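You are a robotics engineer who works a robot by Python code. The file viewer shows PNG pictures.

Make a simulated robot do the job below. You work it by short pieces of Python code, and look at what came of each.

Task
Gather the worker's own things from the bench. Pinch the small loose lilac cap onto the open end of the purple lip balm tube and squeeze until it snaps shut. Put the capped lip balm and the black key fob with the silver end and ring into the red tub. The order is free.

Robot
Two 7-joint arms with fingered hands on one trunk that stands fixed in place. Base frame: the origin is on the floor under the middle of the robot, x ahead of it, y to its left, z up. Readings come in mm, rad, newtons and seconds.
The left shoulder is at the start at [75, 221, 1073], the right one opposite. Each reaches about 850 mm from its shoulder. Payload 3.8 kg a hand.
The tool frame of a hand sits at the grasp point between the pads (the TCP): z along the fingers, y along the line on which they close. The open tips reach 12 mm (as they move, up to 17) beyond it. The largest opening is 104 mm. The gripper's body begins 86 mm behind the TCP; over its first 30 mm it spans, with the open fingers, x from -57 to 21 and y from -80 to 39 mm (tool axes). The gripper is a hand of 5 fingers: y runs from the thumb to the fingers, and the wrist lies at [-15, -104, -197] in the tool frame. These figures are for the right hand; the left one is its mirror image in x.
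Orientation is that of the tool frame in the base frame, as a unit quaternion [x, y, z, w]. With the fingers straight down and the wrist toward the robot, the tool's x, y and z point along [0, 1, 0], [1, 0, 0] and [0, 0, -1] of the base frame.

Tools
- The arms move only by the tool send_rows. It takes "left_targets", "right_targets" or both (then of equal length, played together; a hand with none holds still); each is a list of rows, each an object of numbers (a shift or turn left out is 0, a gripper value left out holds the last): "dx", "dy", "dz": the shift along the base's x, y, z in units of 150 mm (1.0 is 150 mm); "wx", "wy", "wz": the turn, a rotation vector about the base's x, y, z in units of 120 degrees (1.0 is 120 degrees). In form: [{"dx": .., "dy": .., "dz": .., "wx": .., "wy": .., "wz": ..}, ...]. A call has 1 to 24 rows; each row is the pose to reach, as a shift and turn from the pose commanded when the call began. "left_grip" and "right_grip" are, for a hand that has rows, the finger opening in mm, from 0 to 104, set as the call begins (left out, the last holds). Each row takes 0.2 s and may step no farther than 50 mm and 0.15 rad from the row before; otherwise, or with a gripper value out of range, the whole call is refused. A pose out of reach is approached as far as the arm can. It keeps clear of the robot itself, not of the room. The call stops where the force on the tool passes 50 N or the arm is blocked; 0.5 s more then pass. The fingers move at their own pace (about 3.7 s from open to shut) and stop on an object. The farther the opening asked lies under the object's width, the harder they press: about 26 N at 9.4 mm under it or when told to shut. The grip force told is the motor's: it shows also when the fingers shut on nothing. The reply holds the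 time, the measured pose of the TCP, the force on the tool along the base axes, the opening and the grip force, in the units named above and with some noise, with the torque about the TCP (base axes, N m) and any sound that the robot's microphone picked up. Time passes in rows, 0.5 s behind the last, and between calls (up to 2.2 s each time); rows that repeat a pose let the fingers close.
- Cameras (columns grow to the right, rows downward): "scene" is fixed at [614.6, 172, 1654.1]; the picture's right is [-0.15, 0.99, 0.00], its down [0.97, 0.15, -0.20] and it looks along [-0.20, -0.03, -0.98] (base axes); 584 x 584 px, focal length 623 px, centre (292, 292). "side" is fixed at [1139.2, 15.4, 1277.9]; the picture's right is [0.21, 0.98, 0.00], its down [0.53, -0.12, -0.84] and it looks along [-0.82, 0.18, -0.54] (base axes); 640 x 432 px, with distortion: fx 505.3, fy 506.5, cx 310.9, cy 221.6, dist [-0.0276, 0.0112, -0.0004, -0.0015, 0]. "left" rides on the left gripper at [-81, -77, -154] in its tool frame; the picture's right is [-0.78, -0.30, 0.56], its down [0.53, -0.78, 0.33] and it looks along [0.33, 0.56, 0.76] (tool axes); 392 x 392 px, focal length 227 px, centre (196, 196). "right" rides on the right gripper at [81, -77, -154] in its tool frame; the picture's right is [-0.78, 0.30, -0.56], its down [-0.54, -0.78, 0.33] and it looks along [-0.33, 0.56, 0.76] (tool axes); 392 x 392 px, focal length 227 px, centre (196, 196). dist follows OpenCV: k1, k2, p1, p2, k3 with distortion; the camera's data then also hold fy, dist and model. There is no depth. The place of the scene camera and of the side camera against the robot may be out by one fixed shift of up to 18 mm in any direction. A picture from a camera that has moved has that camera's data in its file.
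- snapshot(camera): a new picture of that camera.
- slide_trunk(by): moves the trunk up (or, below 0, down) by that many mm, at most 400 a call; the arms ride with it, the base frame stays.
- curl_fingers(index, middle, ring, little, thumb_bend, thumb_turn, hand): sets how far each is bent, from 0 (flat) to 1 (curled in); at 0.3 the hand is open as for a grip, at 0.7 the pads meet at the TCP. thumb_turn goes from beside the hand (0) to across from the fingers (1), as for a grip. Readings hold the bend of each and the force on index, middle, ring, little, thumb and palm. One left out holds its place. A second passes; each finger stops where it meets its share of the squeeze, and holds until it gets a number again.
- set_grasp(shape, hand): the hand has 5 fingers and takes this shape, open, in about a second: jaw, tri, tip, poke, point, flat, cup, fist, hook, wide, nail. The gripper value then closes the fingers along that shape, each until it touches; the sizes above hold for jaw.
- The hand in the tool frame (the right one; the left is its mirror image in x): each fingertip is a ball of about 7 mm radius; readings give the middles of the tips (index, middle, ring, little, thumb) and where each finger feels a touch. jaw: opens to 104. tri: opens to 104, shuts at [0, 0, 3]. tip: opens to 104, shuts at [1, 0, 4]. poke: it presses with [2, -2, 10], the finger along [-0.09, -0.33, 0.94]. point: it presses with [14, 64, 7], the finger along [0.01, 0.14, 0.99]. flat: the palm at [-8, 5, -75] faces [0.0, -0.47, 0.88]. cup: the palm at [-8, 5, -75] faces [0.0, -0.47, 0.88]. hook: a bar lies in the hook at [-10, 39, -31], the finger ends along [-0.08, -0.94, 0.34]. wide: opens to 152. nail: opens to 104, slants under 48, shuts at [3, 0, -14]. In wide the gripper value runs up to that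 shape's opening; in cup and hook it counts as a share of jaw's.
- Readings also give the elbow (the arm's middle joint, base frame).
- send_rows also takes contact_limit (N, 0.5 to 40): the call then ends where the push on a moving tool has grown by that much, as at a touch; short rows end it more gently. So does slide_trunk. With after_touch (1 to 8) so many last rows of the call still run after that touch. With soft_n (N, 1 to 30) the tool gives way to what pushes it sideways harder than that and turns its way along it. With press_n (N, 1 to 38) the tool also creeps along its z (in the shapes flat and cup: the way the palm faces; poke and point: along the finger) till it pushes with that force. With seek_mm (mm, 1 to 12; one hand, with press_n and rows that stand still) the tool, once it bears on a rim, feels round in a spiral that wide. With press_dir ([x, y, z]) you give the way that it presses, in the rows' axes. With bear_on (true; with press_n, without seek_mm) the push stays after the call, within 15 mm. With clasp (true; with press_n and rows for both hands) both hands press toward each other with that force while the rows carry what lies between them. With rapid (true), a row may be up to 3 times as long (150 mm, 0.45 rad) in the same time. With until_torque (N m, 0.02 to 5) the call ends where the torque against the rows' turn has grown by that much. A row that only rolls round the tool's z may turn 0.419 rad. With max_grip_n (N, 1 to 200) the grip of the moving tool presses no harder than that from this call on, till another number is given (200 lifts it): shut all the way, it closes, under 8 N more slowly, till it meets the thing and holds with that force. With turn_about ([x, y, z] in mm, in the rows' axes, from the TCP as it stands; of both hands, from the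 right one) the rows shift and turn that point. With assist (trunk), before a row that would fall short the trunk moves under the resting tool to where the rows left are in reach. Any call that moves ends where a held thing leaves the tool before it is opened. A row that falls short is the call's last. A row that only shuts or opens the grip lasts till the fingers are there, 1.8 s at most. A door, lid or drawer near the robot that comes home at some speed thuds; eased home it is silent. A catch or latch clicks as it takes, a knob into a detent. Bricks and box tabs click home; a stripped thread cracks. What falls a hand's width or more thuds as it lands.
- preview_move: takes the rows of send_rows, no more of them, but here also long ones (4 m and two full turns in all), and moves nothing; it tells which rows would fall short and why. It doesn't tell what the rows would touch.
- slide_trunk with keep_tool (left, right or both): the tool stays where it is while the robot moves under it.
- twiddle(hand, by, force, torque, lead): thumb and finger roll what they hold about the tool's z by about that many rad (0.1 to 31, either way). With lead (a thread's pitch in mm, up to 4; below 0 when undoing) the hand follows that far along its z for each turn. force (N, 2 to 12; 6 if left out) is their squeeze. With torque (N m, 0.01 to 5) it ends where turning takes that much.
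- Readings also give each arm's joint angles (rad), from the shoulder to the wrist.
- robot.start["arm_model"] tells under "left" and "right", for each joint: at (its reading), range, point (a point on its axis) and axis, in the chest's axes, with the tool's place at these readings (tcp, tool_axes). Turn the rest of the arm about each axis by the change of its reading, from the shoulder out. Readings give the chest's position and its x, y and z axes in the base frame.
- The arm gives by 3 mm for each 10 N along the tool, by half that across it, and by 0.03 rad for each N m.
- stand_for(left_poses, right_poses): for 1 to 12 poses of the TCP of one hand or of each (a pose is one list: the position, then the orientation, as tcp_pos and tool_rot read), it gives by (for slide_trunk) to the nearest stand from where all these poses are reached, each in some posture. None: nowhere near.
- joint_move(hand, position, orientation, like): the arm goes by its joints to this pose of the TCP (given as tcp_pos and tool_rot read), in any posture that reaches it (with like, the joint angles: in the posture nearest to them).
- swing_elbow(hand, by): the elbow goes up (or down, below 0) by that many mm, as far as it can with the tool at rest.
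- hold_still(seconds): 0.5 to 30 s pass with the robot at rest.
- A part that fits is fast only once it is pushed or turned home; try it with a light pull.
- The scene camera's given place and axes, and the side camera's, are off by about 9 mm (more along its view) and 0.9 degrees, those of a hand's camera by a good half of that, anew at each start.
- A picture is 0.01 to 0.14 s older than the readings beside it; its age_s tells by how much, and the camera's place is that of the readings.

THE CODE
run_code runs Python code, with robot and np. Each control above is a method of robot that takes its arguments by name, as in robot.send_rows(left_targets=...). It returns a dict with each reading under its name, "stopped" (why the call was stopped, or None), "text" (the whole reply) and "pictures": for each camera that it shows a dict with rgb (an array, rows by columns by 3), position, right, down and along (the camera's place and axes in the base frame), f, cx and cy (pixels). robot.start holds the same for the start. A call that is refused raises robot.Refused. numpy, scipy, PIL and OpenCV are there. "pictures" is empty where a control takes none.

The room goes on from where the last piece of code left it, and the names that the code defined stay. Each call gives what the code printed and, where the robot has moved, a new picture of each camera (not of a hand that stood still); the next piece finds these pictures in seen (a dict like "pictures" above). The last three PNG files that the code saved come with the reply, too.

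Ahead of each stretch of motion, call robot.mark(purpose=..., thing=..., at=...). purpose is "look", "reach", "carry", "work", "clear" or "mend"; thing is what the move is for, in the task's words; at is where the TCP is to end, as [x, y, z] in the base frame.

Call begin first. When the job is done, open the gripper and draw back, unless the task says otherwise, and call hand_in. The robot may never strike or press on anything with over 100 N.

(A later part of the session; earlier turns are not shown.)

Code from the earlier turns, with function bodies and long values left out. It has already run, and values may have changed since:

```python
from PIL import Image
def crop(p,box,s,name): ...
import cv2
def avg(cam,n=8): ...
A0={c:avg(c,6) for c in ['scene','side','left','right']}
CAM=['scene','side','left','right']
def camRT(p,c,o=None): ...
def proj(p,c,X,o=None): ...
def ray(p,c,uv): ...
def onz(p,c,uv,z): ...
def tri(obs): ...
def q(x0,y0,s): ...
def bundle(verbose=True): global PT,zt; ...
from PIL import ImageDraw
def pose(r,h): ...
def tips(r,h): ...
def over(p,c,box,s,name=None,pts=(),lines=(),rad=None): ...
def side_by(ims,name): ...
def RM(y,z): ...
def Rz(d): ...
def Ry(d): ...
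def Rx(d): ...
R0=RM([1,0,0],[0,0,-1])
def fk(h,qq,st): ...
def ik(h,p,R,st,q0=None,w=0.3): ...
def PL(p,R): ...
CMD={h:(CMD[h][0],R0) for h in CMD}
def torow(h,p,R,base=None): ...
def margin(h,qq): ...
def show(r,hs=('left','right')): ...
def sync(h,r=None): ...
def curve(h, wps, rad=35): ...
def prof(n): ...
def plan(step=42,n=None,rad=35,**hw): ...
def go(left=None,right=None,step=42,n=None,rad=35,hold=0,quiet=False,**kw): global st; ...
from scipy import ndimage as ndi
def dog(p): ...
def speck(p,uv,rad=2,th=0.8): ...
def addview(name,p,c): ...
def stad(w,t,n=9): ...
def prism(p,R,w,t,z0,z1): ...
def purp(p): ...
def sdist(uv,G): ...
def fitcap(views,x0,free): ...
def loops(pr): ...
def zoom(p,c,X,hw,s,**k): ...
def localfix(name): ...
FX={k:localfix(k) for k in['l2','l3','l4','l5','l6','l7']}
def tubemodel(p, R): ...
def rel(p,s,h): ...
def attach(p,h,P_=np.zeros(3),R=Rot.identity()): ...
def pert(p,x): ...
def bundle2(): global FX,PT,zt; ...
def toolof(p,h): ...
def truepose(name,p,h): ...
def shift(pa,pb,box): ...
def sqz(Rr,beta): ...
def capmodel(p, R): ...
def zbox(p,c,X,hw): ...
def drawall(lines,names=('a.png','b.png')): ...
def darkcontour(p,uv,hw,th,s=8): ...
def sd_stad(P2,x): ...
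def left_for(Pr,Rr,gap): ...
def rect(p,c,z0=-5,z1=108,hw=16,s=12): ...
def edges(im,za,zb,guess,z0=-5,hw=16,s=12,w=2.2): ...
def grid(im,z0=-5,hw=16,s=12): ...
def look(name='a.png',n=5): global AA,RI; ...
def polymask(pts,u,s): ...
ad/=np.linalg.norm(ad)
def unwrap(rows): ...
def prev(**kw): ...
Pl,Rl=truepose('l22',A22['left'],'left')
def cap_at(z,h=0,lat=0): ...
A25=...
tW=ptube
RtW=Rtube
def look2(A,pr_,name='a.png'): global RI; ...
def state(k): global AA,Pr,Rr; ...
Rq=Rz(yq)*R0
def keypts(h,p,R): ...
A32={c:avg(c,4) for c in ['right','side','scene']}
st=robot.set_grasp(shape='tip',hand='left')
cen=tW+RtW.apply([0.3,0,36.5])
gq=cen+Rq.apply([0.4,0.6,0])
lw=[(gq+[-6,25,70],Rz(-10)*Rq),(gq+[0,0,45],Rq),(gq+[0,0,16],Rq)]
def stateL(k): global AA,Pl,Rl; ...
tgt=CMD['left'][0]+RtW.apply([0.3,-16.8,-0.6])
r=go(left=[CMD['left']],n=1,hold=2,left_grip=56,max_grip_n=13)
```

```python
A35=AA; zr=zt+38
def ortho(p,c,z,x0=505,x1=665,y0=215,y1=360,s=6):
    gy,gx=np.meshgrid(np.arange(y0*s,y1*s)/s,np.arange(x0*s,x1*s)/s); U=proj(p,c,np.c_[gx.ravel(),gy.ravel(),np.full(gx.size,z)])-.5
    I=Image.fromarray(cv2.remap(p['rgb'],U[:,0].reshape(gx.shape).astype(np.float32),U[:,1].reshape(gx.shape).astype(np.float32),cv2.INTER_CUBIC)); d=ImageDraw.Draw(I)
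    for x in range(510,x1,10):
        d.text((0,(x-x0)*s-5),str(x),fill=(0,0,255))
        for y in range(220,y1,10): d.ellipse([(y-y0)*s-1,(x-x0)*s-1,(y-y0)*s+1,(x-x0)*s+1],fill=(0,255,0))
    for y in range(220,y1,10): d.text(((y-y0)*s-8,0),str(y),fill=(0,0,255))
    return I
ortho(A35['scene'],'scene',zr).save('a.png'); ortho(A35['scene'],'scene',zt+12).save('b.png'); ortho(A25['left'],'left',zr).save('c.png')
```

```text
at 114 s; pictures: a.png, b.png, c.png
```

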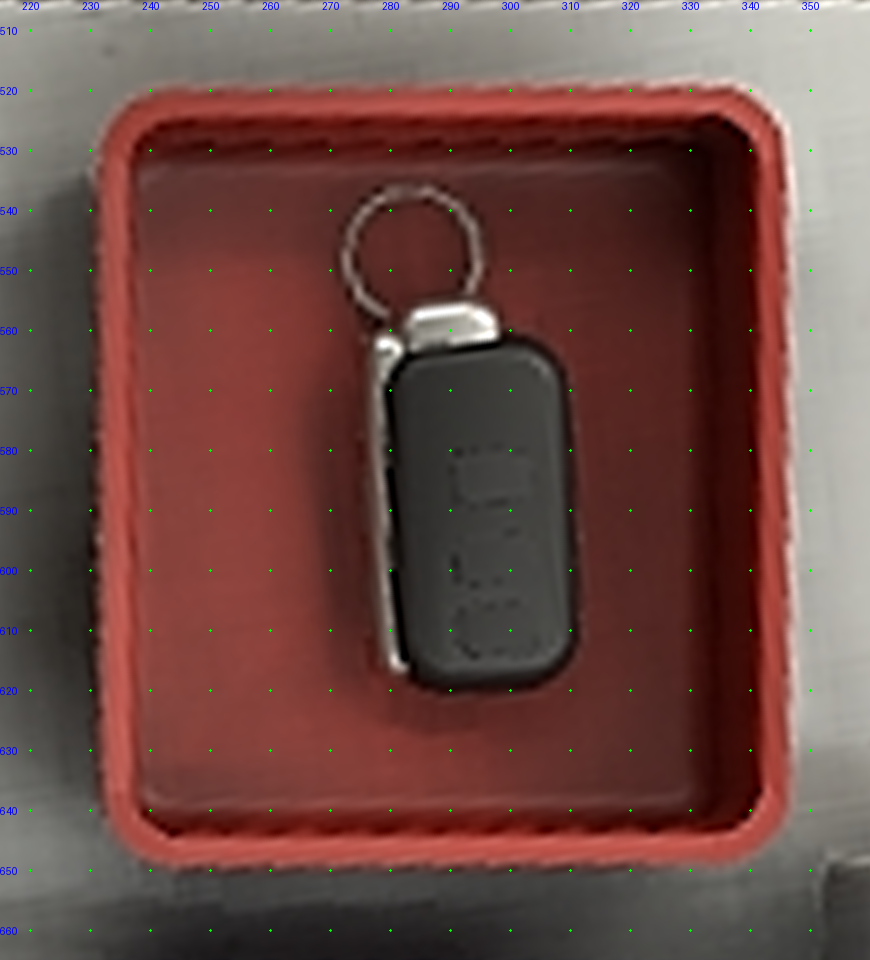

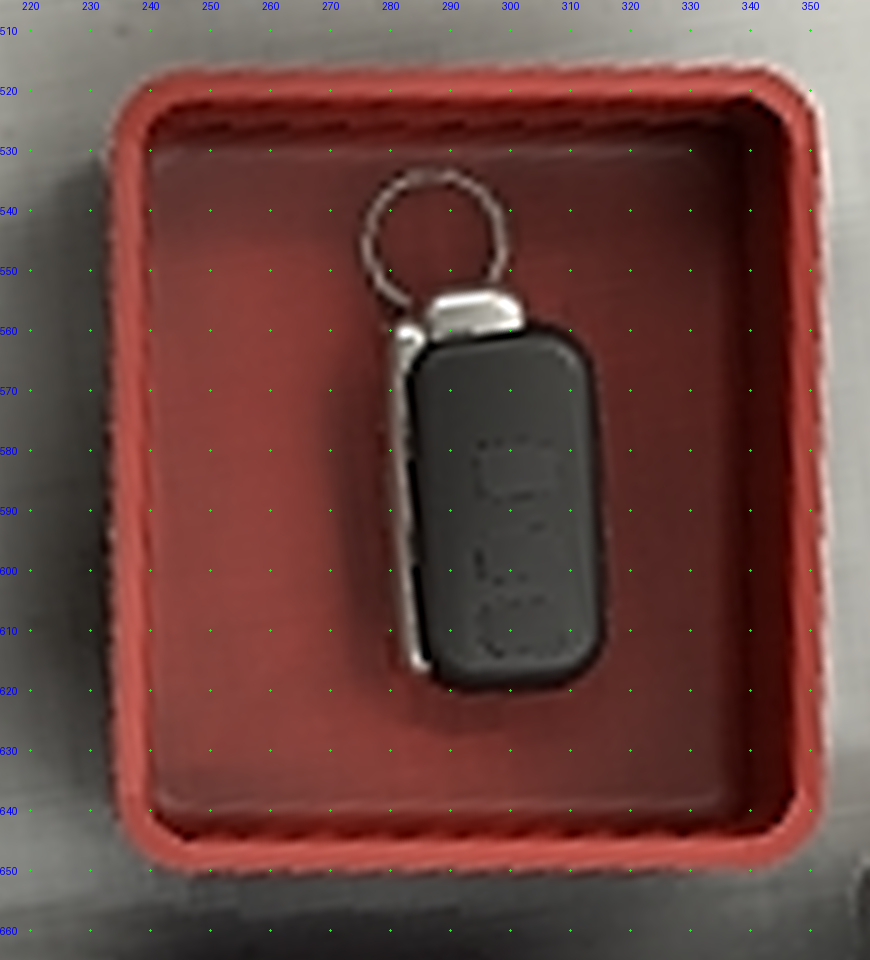

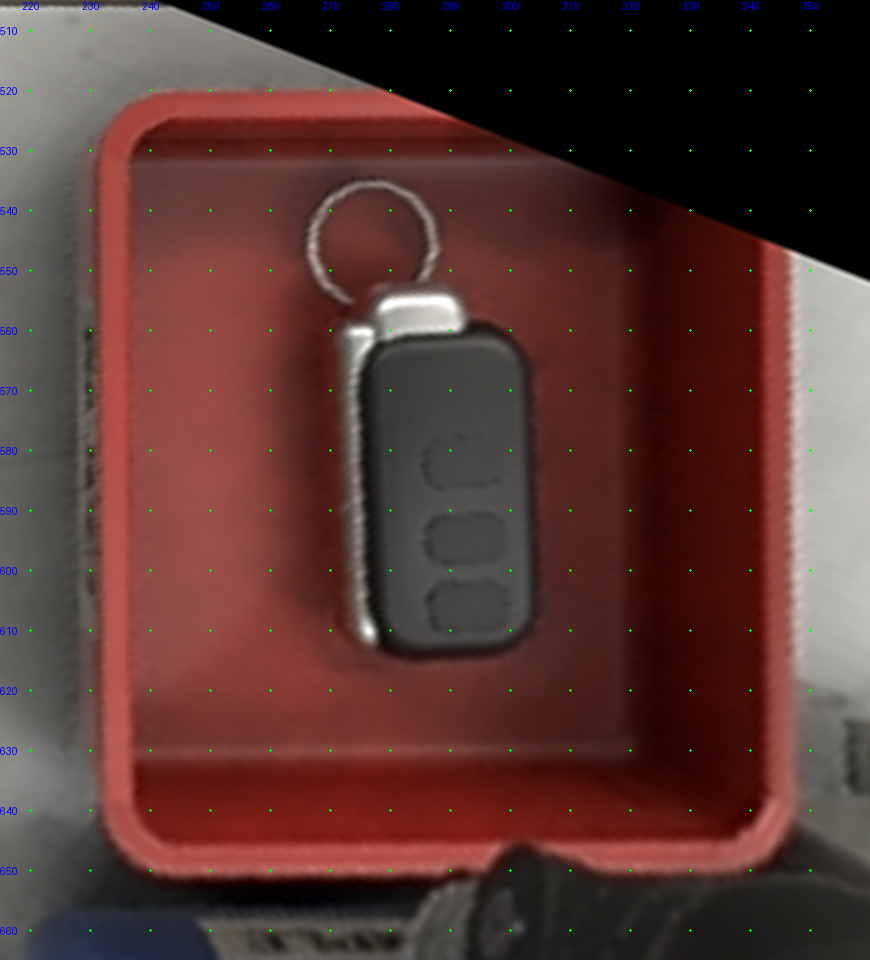

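```python
Rtub=Rz(0.6)*R0; pt_=np.array([585.8,259.5,765.0])
lw=[(CMD['left'][0]+[0,0,35],Rq),([600,190,818],Rz(10)*R0),(pt_+[0,0,52],Rtub),(pt_+[0,0,38],Rtub)]
r=prev(left=lw+[(pt_,Rtub)])
if 'every row' in r['text']:
    robot.mark(purpose='carry',thing='capped lip balm',at=pt_.tolist())
    r=go(left=lw,step=22,rad=20,max_grip_n=8)
    AA={c:avg(c,3) for c in ['left','side','scene']}; Pl,Rl=truepose('l36',AA['left'],'left')
    rim=[[524.5,237,zr],[645,237.5,zr],[644,342,zr],[524,342,zr],[524.5,237,zr]]
    T=Pl+Rl.apply(np.array(st['left_fingertips'])[[4,0]]); print(T)
    side_by([over(FX['l36'],'left',(120,150,320,392),3,lines=[rim],pts=T,rad=6.5),over(AA['side'],'side',(340,180,480,330),5,lines=[rim],pts=T,rad=6.5)],'a.png')
```

```text
every row is in reach
left fingertips at the last pose, as now bent (base frame): [[627.0, 260.0, 761.0], [582.0, 268.0, 824.0], [581.0, 284.0, 830.0], [580.0, 296.0, 835.0], [543.0, 259.0, 762.0]]
left err [-0.6  0.9  0.4] [-0.16 -0.16  0.05]
t 120.6 stopped: None
  left_tcp_pos [585.2, 260.4, 803.4]
  left_tool_rot [0.703, 0.711, 0.0, 0.002]
  left_contact_force [-0.2, 0.2, 0.1]
  left_ft_torque [0.0, -0.01, -0.01]
  left_grip_width 70.0
  left_gripper_force 7.8
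  left_shape tip
  left_bend [0.43, 1.0, 1.0, 1.0, 0.43, 1.0]
  left_finger forces [7.9, 0.1, 0.1, 0.1, 7.8, 0.0]
  left_fingertips [[0.7, 40.6, 4.2], [9.8, -3.2, -59.0], [25.1, -3.8, -65.0], [36.8, -4.8, -69.8], [-0.7, -42.8, 2.1]]
  left_touch [[-0.3, 37.5, 3.5], None, None, None, [-0.3, -38.0, 2.6]]
  left_joint angles [2.327, 1.295, -1.457, 2.119, 1.323, -1.391, 0.853]
  left_elbow [251.4, 494.9, 911.1]
  left joints allow a turn about the tool's z of [3.316, -2.443]
  chest position [113.4, -0.1, 900.9]
T5 [-0.2  1.1]; T10 [0.6 0.2]; T21 [0.1 1.7]; T22 [0.2 1.7]; l36 4
l36 [-1.068  0.663  0.446] [ 0.016  0.008 -0.124] 0.044313734009844945
left true [585.641 259.269 803.369] -CMD [-0.159 -0.231  0.369] [-0.232 -0.182 -0.004]
[[542.858 258.115 801.137]
 [626.245 260.375 799.293]]
at 122 s; pictures: scene, left, side, a.png
```

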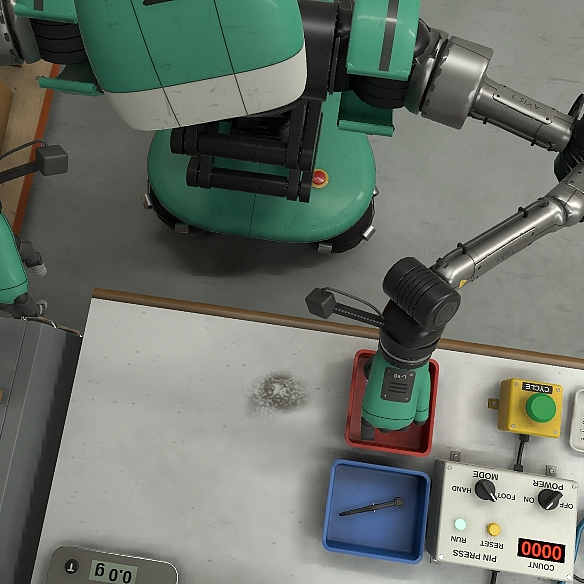

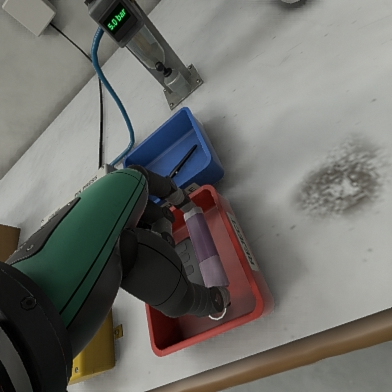

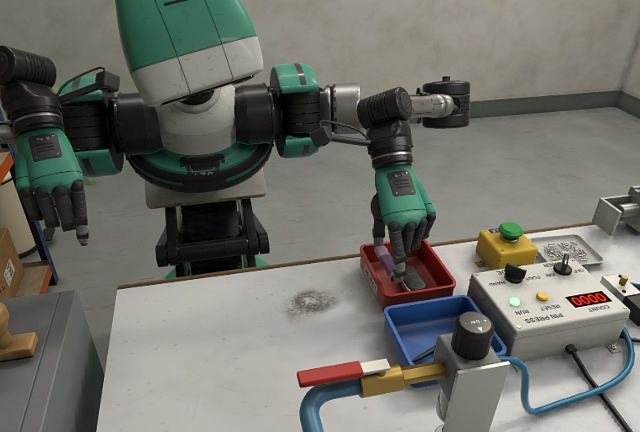

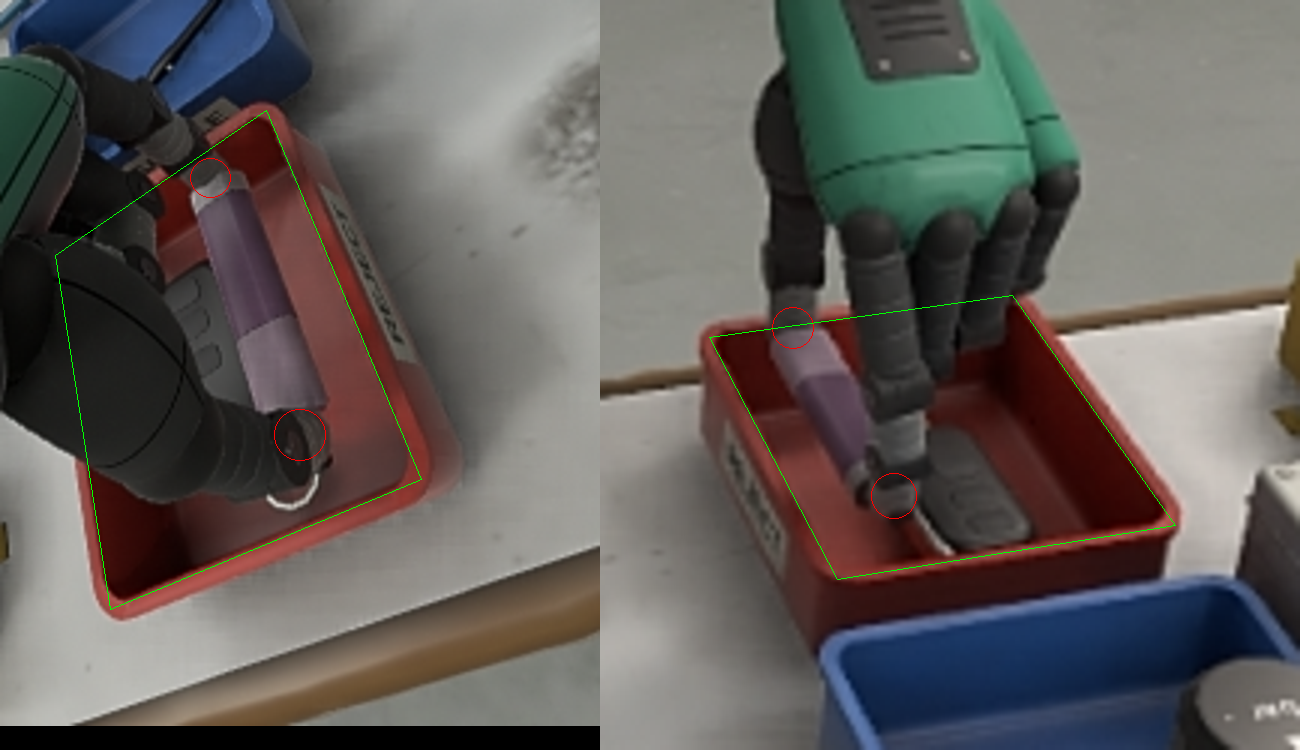

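```python
r=go(left=[(pt_+[-0.4,0,-0.2],Rtub)],n=9,contact_limit=3)
```

```text
left err [-1.2  0.   0.9] [-0.32 -0.16  0.21]
t 126.3 stopped: None
  left_tcp_pos [584.2, 259.5, 765.7]
  left_tool_rot [0.702, 0.712, -0.001, 0.003]
  left_contact_force [0.9, -0.5, 0.2]
  left_ft_torque [-0.01, -0.01, -0.03]
  left_grip_width 70.0
  left_gripper_force 7.7
  left_shape tip
  left_bend [0.43, 1.0, 1.0, 1.0, 0.43, 1.0]
  left_finger forces [8.2, 0.0, 0.0, 0.1, 7.9, 0.1]
  left_fingertips [[0.7, 40.6, 4.2], [9.8, -3.2, -59.0], [25.1, -3.8, -65.0], [36.8, -4.8, -69.8], [-0.7, -42.8, 2.1]]
  left_touch [[-0.8, 37.2, 4.3], None, None, None, [-0.6, -38.5, 2.6]]
  left_joint angles [2.25, 1.328, -1.489, 2.166, 1.246, -1.318, 0.888]
  left_elbow [245.5, 499.3, 902.2]
  left joints allow a turn about the tool's z of [3.491, -2.443]
  chest position [113.3, -0.2, 900.9]
at 126 s; pictures: scene, left, side
```

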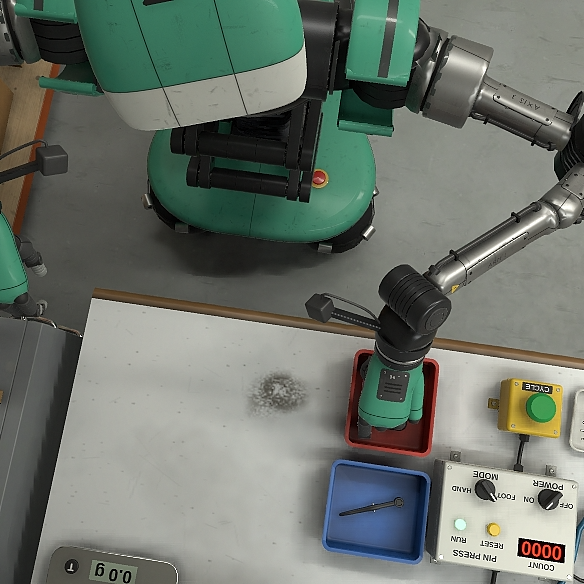

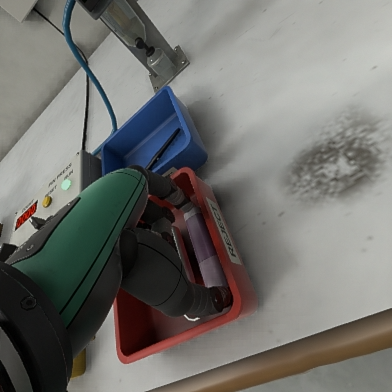

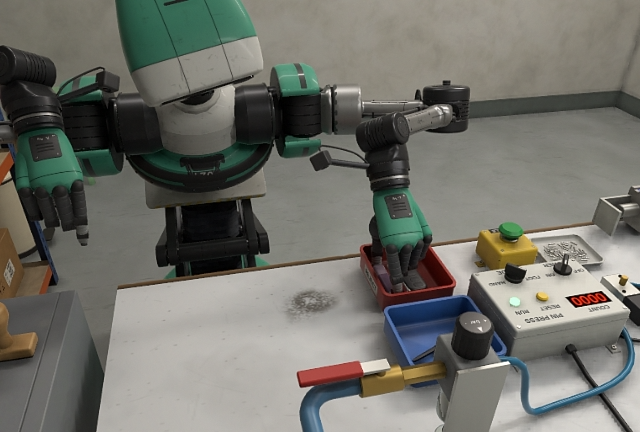

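```python
lend=np.array([500,345,905.])
robot.mark(purpose='clear',thing='capped lip balm',at=lend.tolist())
r=go(left=[CMD['left']],n=1,left_grip=78,quiet=True); print(r['stopped'],r['left_grip_width'],r['left_finger forces'],r['left_fingertips'],r.get('heard'))
if max(r['left_finger forces'])<1:
    lw=[(CMD['left'][0]+[0,0,70],Rtub),(lend,Rz(-10)*R0)]
    if 'every row' in prev(left=lw)['text']:
        r=go(left=lw,step=26,rad=25)
        AF={c:avg(c,6) for c in CAM}
        ortho(AF['scene'],'scene',zt+12).save('a.png'); ortho(AF['left'],'left',zt+12).save('b.png')
        side_by([Image.fromarray(A['scene']['rgb'][280:]) for A in(A0,AF)],'c.png')
```

```text
left err [-1.1  0.   1.1] [-0.32 -0.16  0.13]
None 77.2 [0.0, 0.1, 0.0, 0.0, 0.0, 0.1] [[0.3, 44.9, 4.1], [8.7, -2.8, -52.9], [25.5, -6.4, -59.8], [36.0, -8.2, -65.9], [-0.1, -46.8, 2.8]] None
every row is in reach
left fingertips at the last pose, as now bent (base frame): [[544.0, 337.0, 901.0], [498.0, 354.0, 956.0], [498.0, 370.0, 965.0], [498.0, 382.0, 971.0], [453.0, 353.0, 902.0]]
left err [ 0.5  0.5 -0.7] [-0.26 -0.22 -0.07]
t 130.5 stopped: None
  left_tcp_pos [500.5, 345.5, 904.3]
  left_tool_rot [0.766, 0.642, 0.0, 0.003]
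  left_contact_force [0.5, 0.4, -0.2]
  left_ft_torque [-0.02, 0.01, -0.03]
  left_grip_width 77.2
  left_gripper_force 0.0
  left_shape tip
  left_bend [0.4, 0.93, 0.95, 0.96, 0.4, 0.99]
  left_finger forces [0.0, 0.0, 0.0, 0.1, 0.0, 0.1]
  left_fingertips [[0.3, 44.9, 4.1], [9.2, -3.9, -47.3], [25.1, -6.2, -55.4], [36.7, -7.7, -61.8], [-0.1, -46.8, 2.8]]
  left_joint angles [2.428, 1.557, -1.192, 2.066, 1.7, -1.588, 0.375]
  left_elbow [177.0, 513.6, 903.7]
  left joints allow a turn about the tool's z of [1.745, -0.873]
  chest position [113.3, -0.1, 900.9]
at 130 s; pictures: scene, left, side, a.png, b.png, c.png
```

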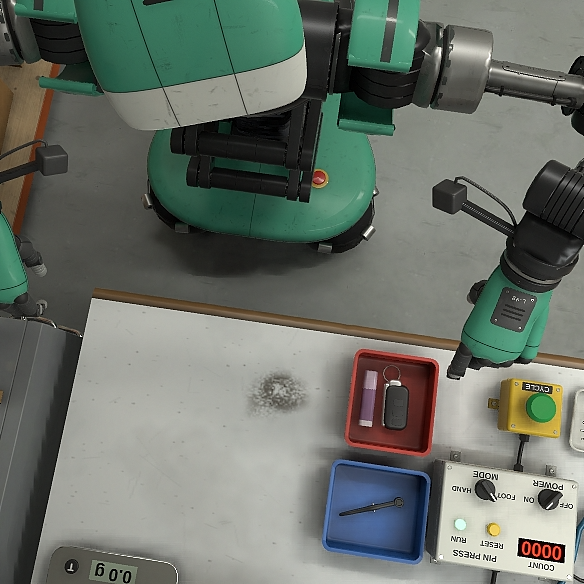

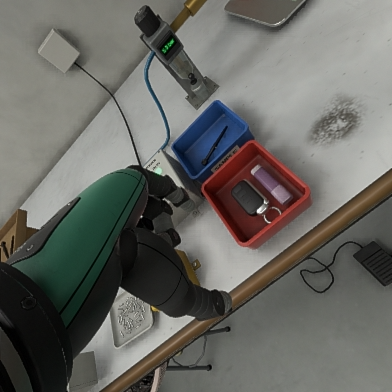

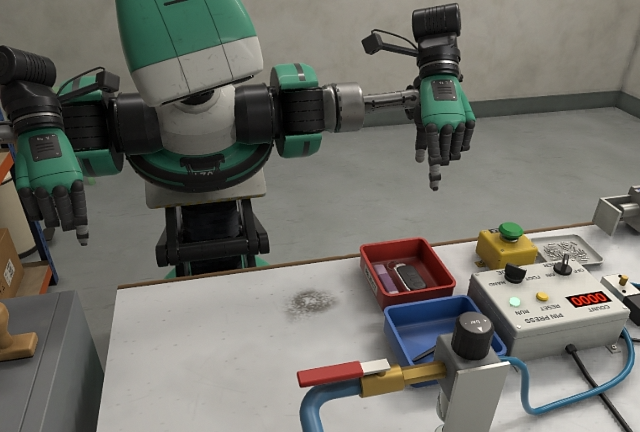

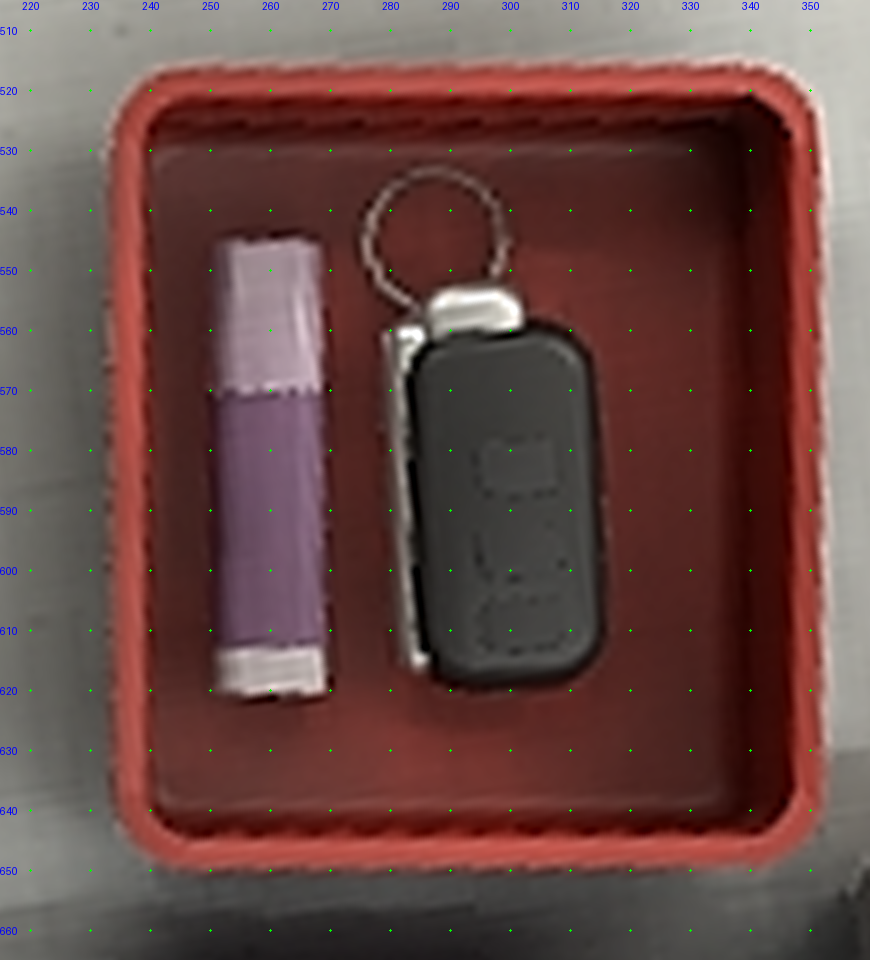

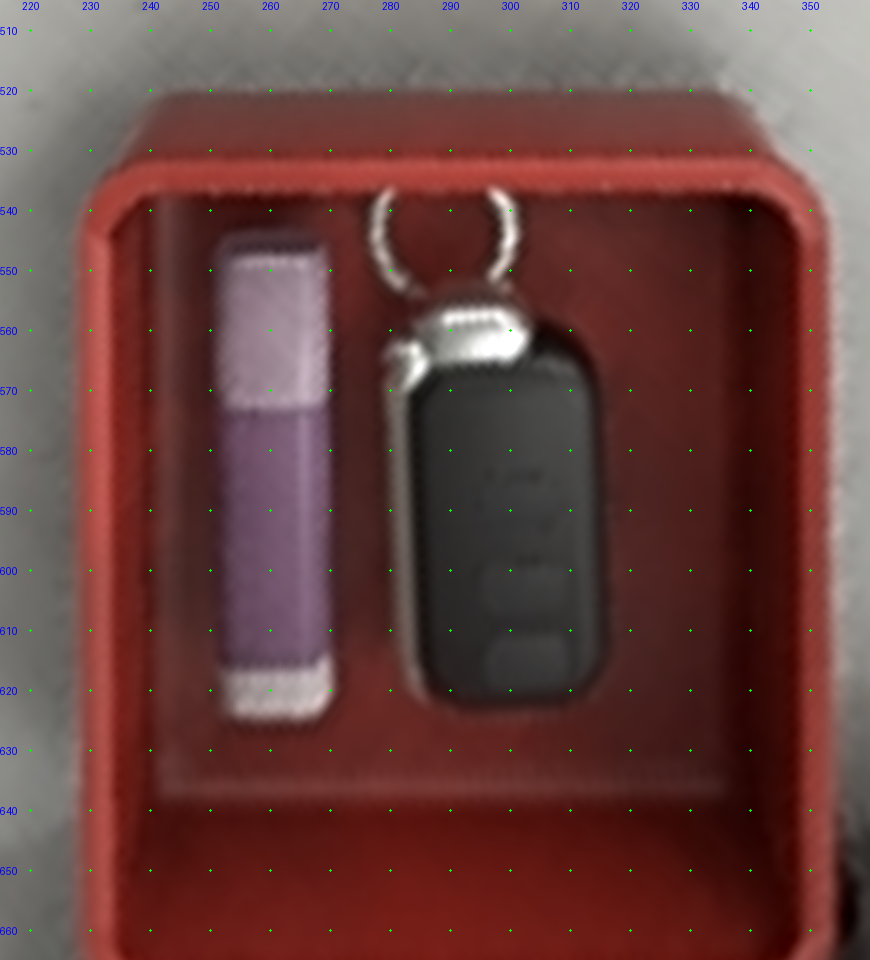

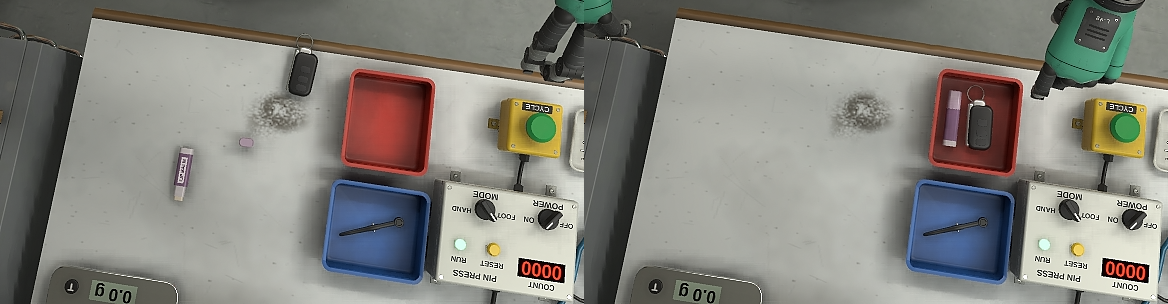

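```python
def strip(p,c,o,d,z,s=14):
    n=np.array([-d[1],d[0],0]); gz,gn=np.meshgrid(np.arange(-6*s,84*s)/s,np.arange(-11*s,11*s)/s)
    X=np.array([o[0],o[1],z])+gz.reshape(-1,1)*d+gn.reshape(-1,1)*n; U=proj(p,c,X)-.5
    im=cv2.remap(p['rgb'],U[:,0].reshape(gz.shape).astype(np.float32),U[:,1].reshape(gz.shape).astype(np.float32),cv2.INTER_CUBIC)
    pr_=im[7*s:15*s,:,1].astype(float).mean(0); g=np.gradient(ndi.gaussian_filter1d(pr_,3)); zz=gz[0]
    from scipy.signal import find_peaks
    k=find_peaks(abs(g),height=0.7)[0]; print(c,[(round(zz[i],1),round(g[i],1)) for i in k]); print('  seam',pr_[(45+6)*s:(57+6)*s:7].round().astype(int))
    return im
d0=np.array([-1,-0.008,0])
ims=[strip(A32['scene'],'scene',tW-2*ad,ad,zt+12),strip(AF['scene'],'scene',[620.6,260],d0,zt+15),strip(AF['left'],'left',[622.3,261],d0,zt+15)]
Image.fromarray(np.vstack(ims)).save('a.png')
side_by([over(A32['side'],'side',(200,330,270,390),9),over(AF['side'],'side',(360,245,430,305),9)],'b.png')
```

```text
scene [(np.float64(-1.9), np.float64(-1.3)), (np.float64(-0.1), np.float64(4.7)), (np.float64(1.6), np.float64(-1.0)), (np.float64(5.7), np.float64(1.2)), (np.float64(7.4), np.float64(-5.8)), (np.float64(9.1), np.float64(1.1)), (np.float64(48.4), np.float64(-1.2)), (np.float64(50.0), np.float64(6.4)), (np.float64(51.8), np.float64(-3.6)), (np.float64(75.1), np.float64(-0.7)), (np.float64(76.6), np.float64(1.1))]
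  seam [ 80  80  80  79  79  77  73  64  59  76 117 161 178 164 137 120 118 122 126 128 128 128 129 129]
scene [(np.float64(-1.6), np.float64(-1.8)), (np.float64(0.1), np.float64(8.8)), (np.float64(1.9), np.float64(-2.0)), (np.float64(5.6), np.float64(1.2)), (np.float64(7.5), np.float64(-4.8)), (np.float64(9.5), np.float64(0.7)), (np.float64(48.6), np.float64(-0.8)), (np.float64(50.4), np.float64(4.0)), (np.float64(52.1), np.float64(-1.1)), (np.float64(75.2), np.float64(-5.6)), (np.float64(77.1), np.float64(1.2))]
  seam [ 88  89  89  89  89  88  87  82  76  79  97 126 149 157 151 144 141 142 143 143 143 143 142 142]
left [(np.float64(-0.1), np.float64(3.8)), (np.float64(7.6), np.float64(-3.0)), (np.float64(50.9), np.float64(2.3)), (np.float64(74.3), np.float64(1.3)), (np.float64(76.1), np.float64(-4.4)), (np.float64(80.5), np.float64(-1.3))]
  seam [ 91  90  91  91  90  89  88  86  85  85  91 103 119 135 144 146 144 141 139 137 137 136 136 135]
at 130 s; pictures: a.png, b.png
```

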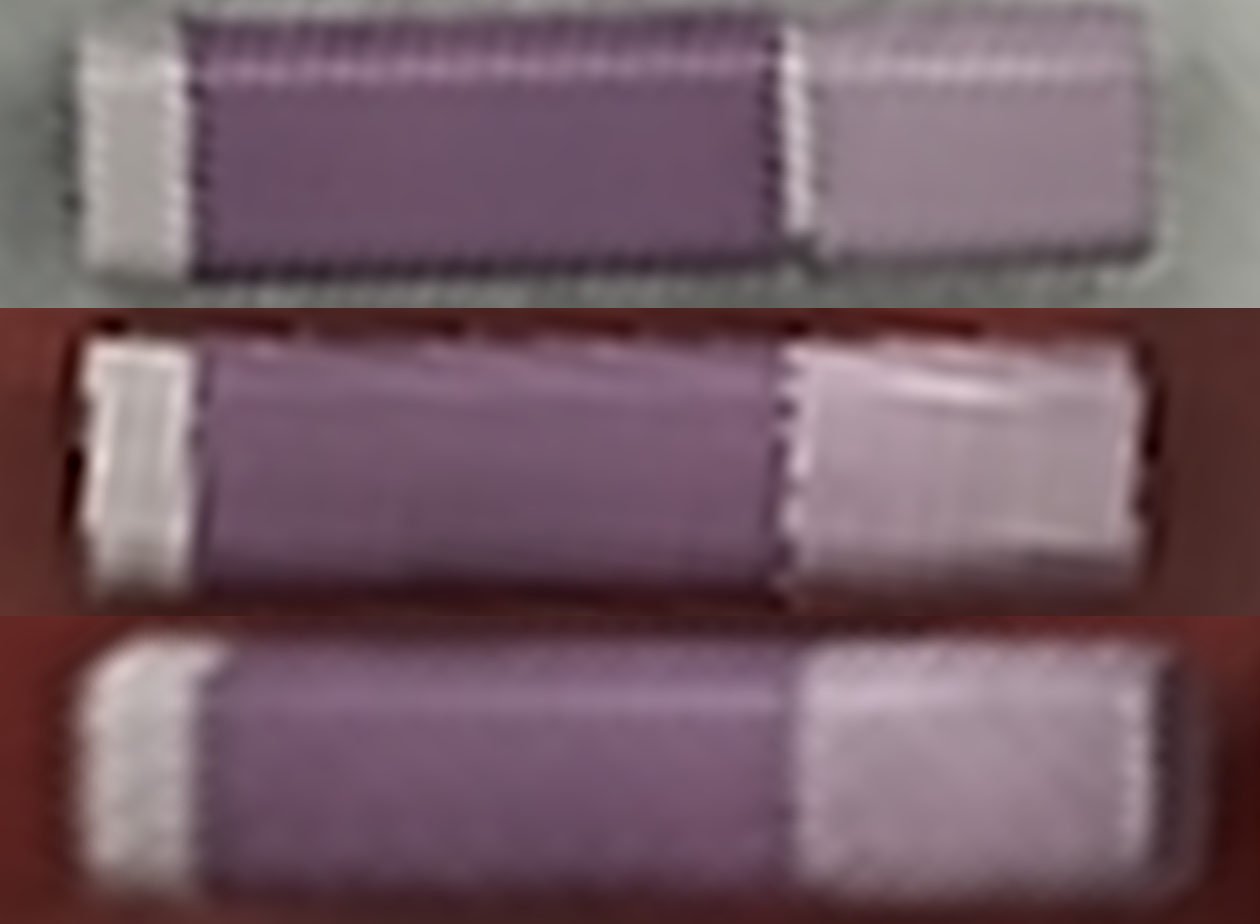

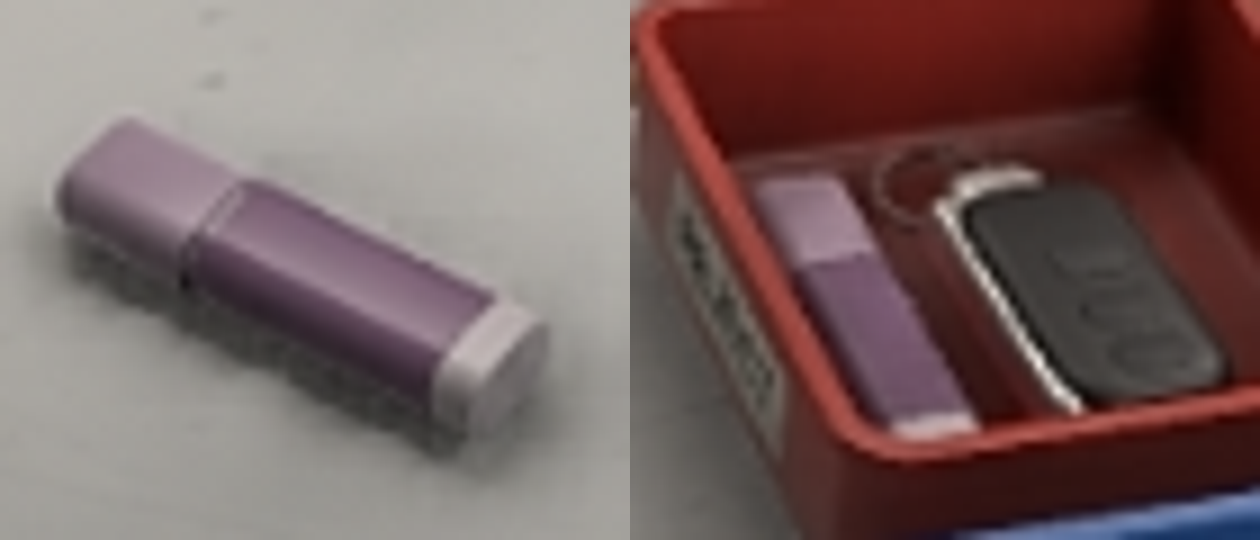

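Request:
hand_in()

```text
Handed in.
```

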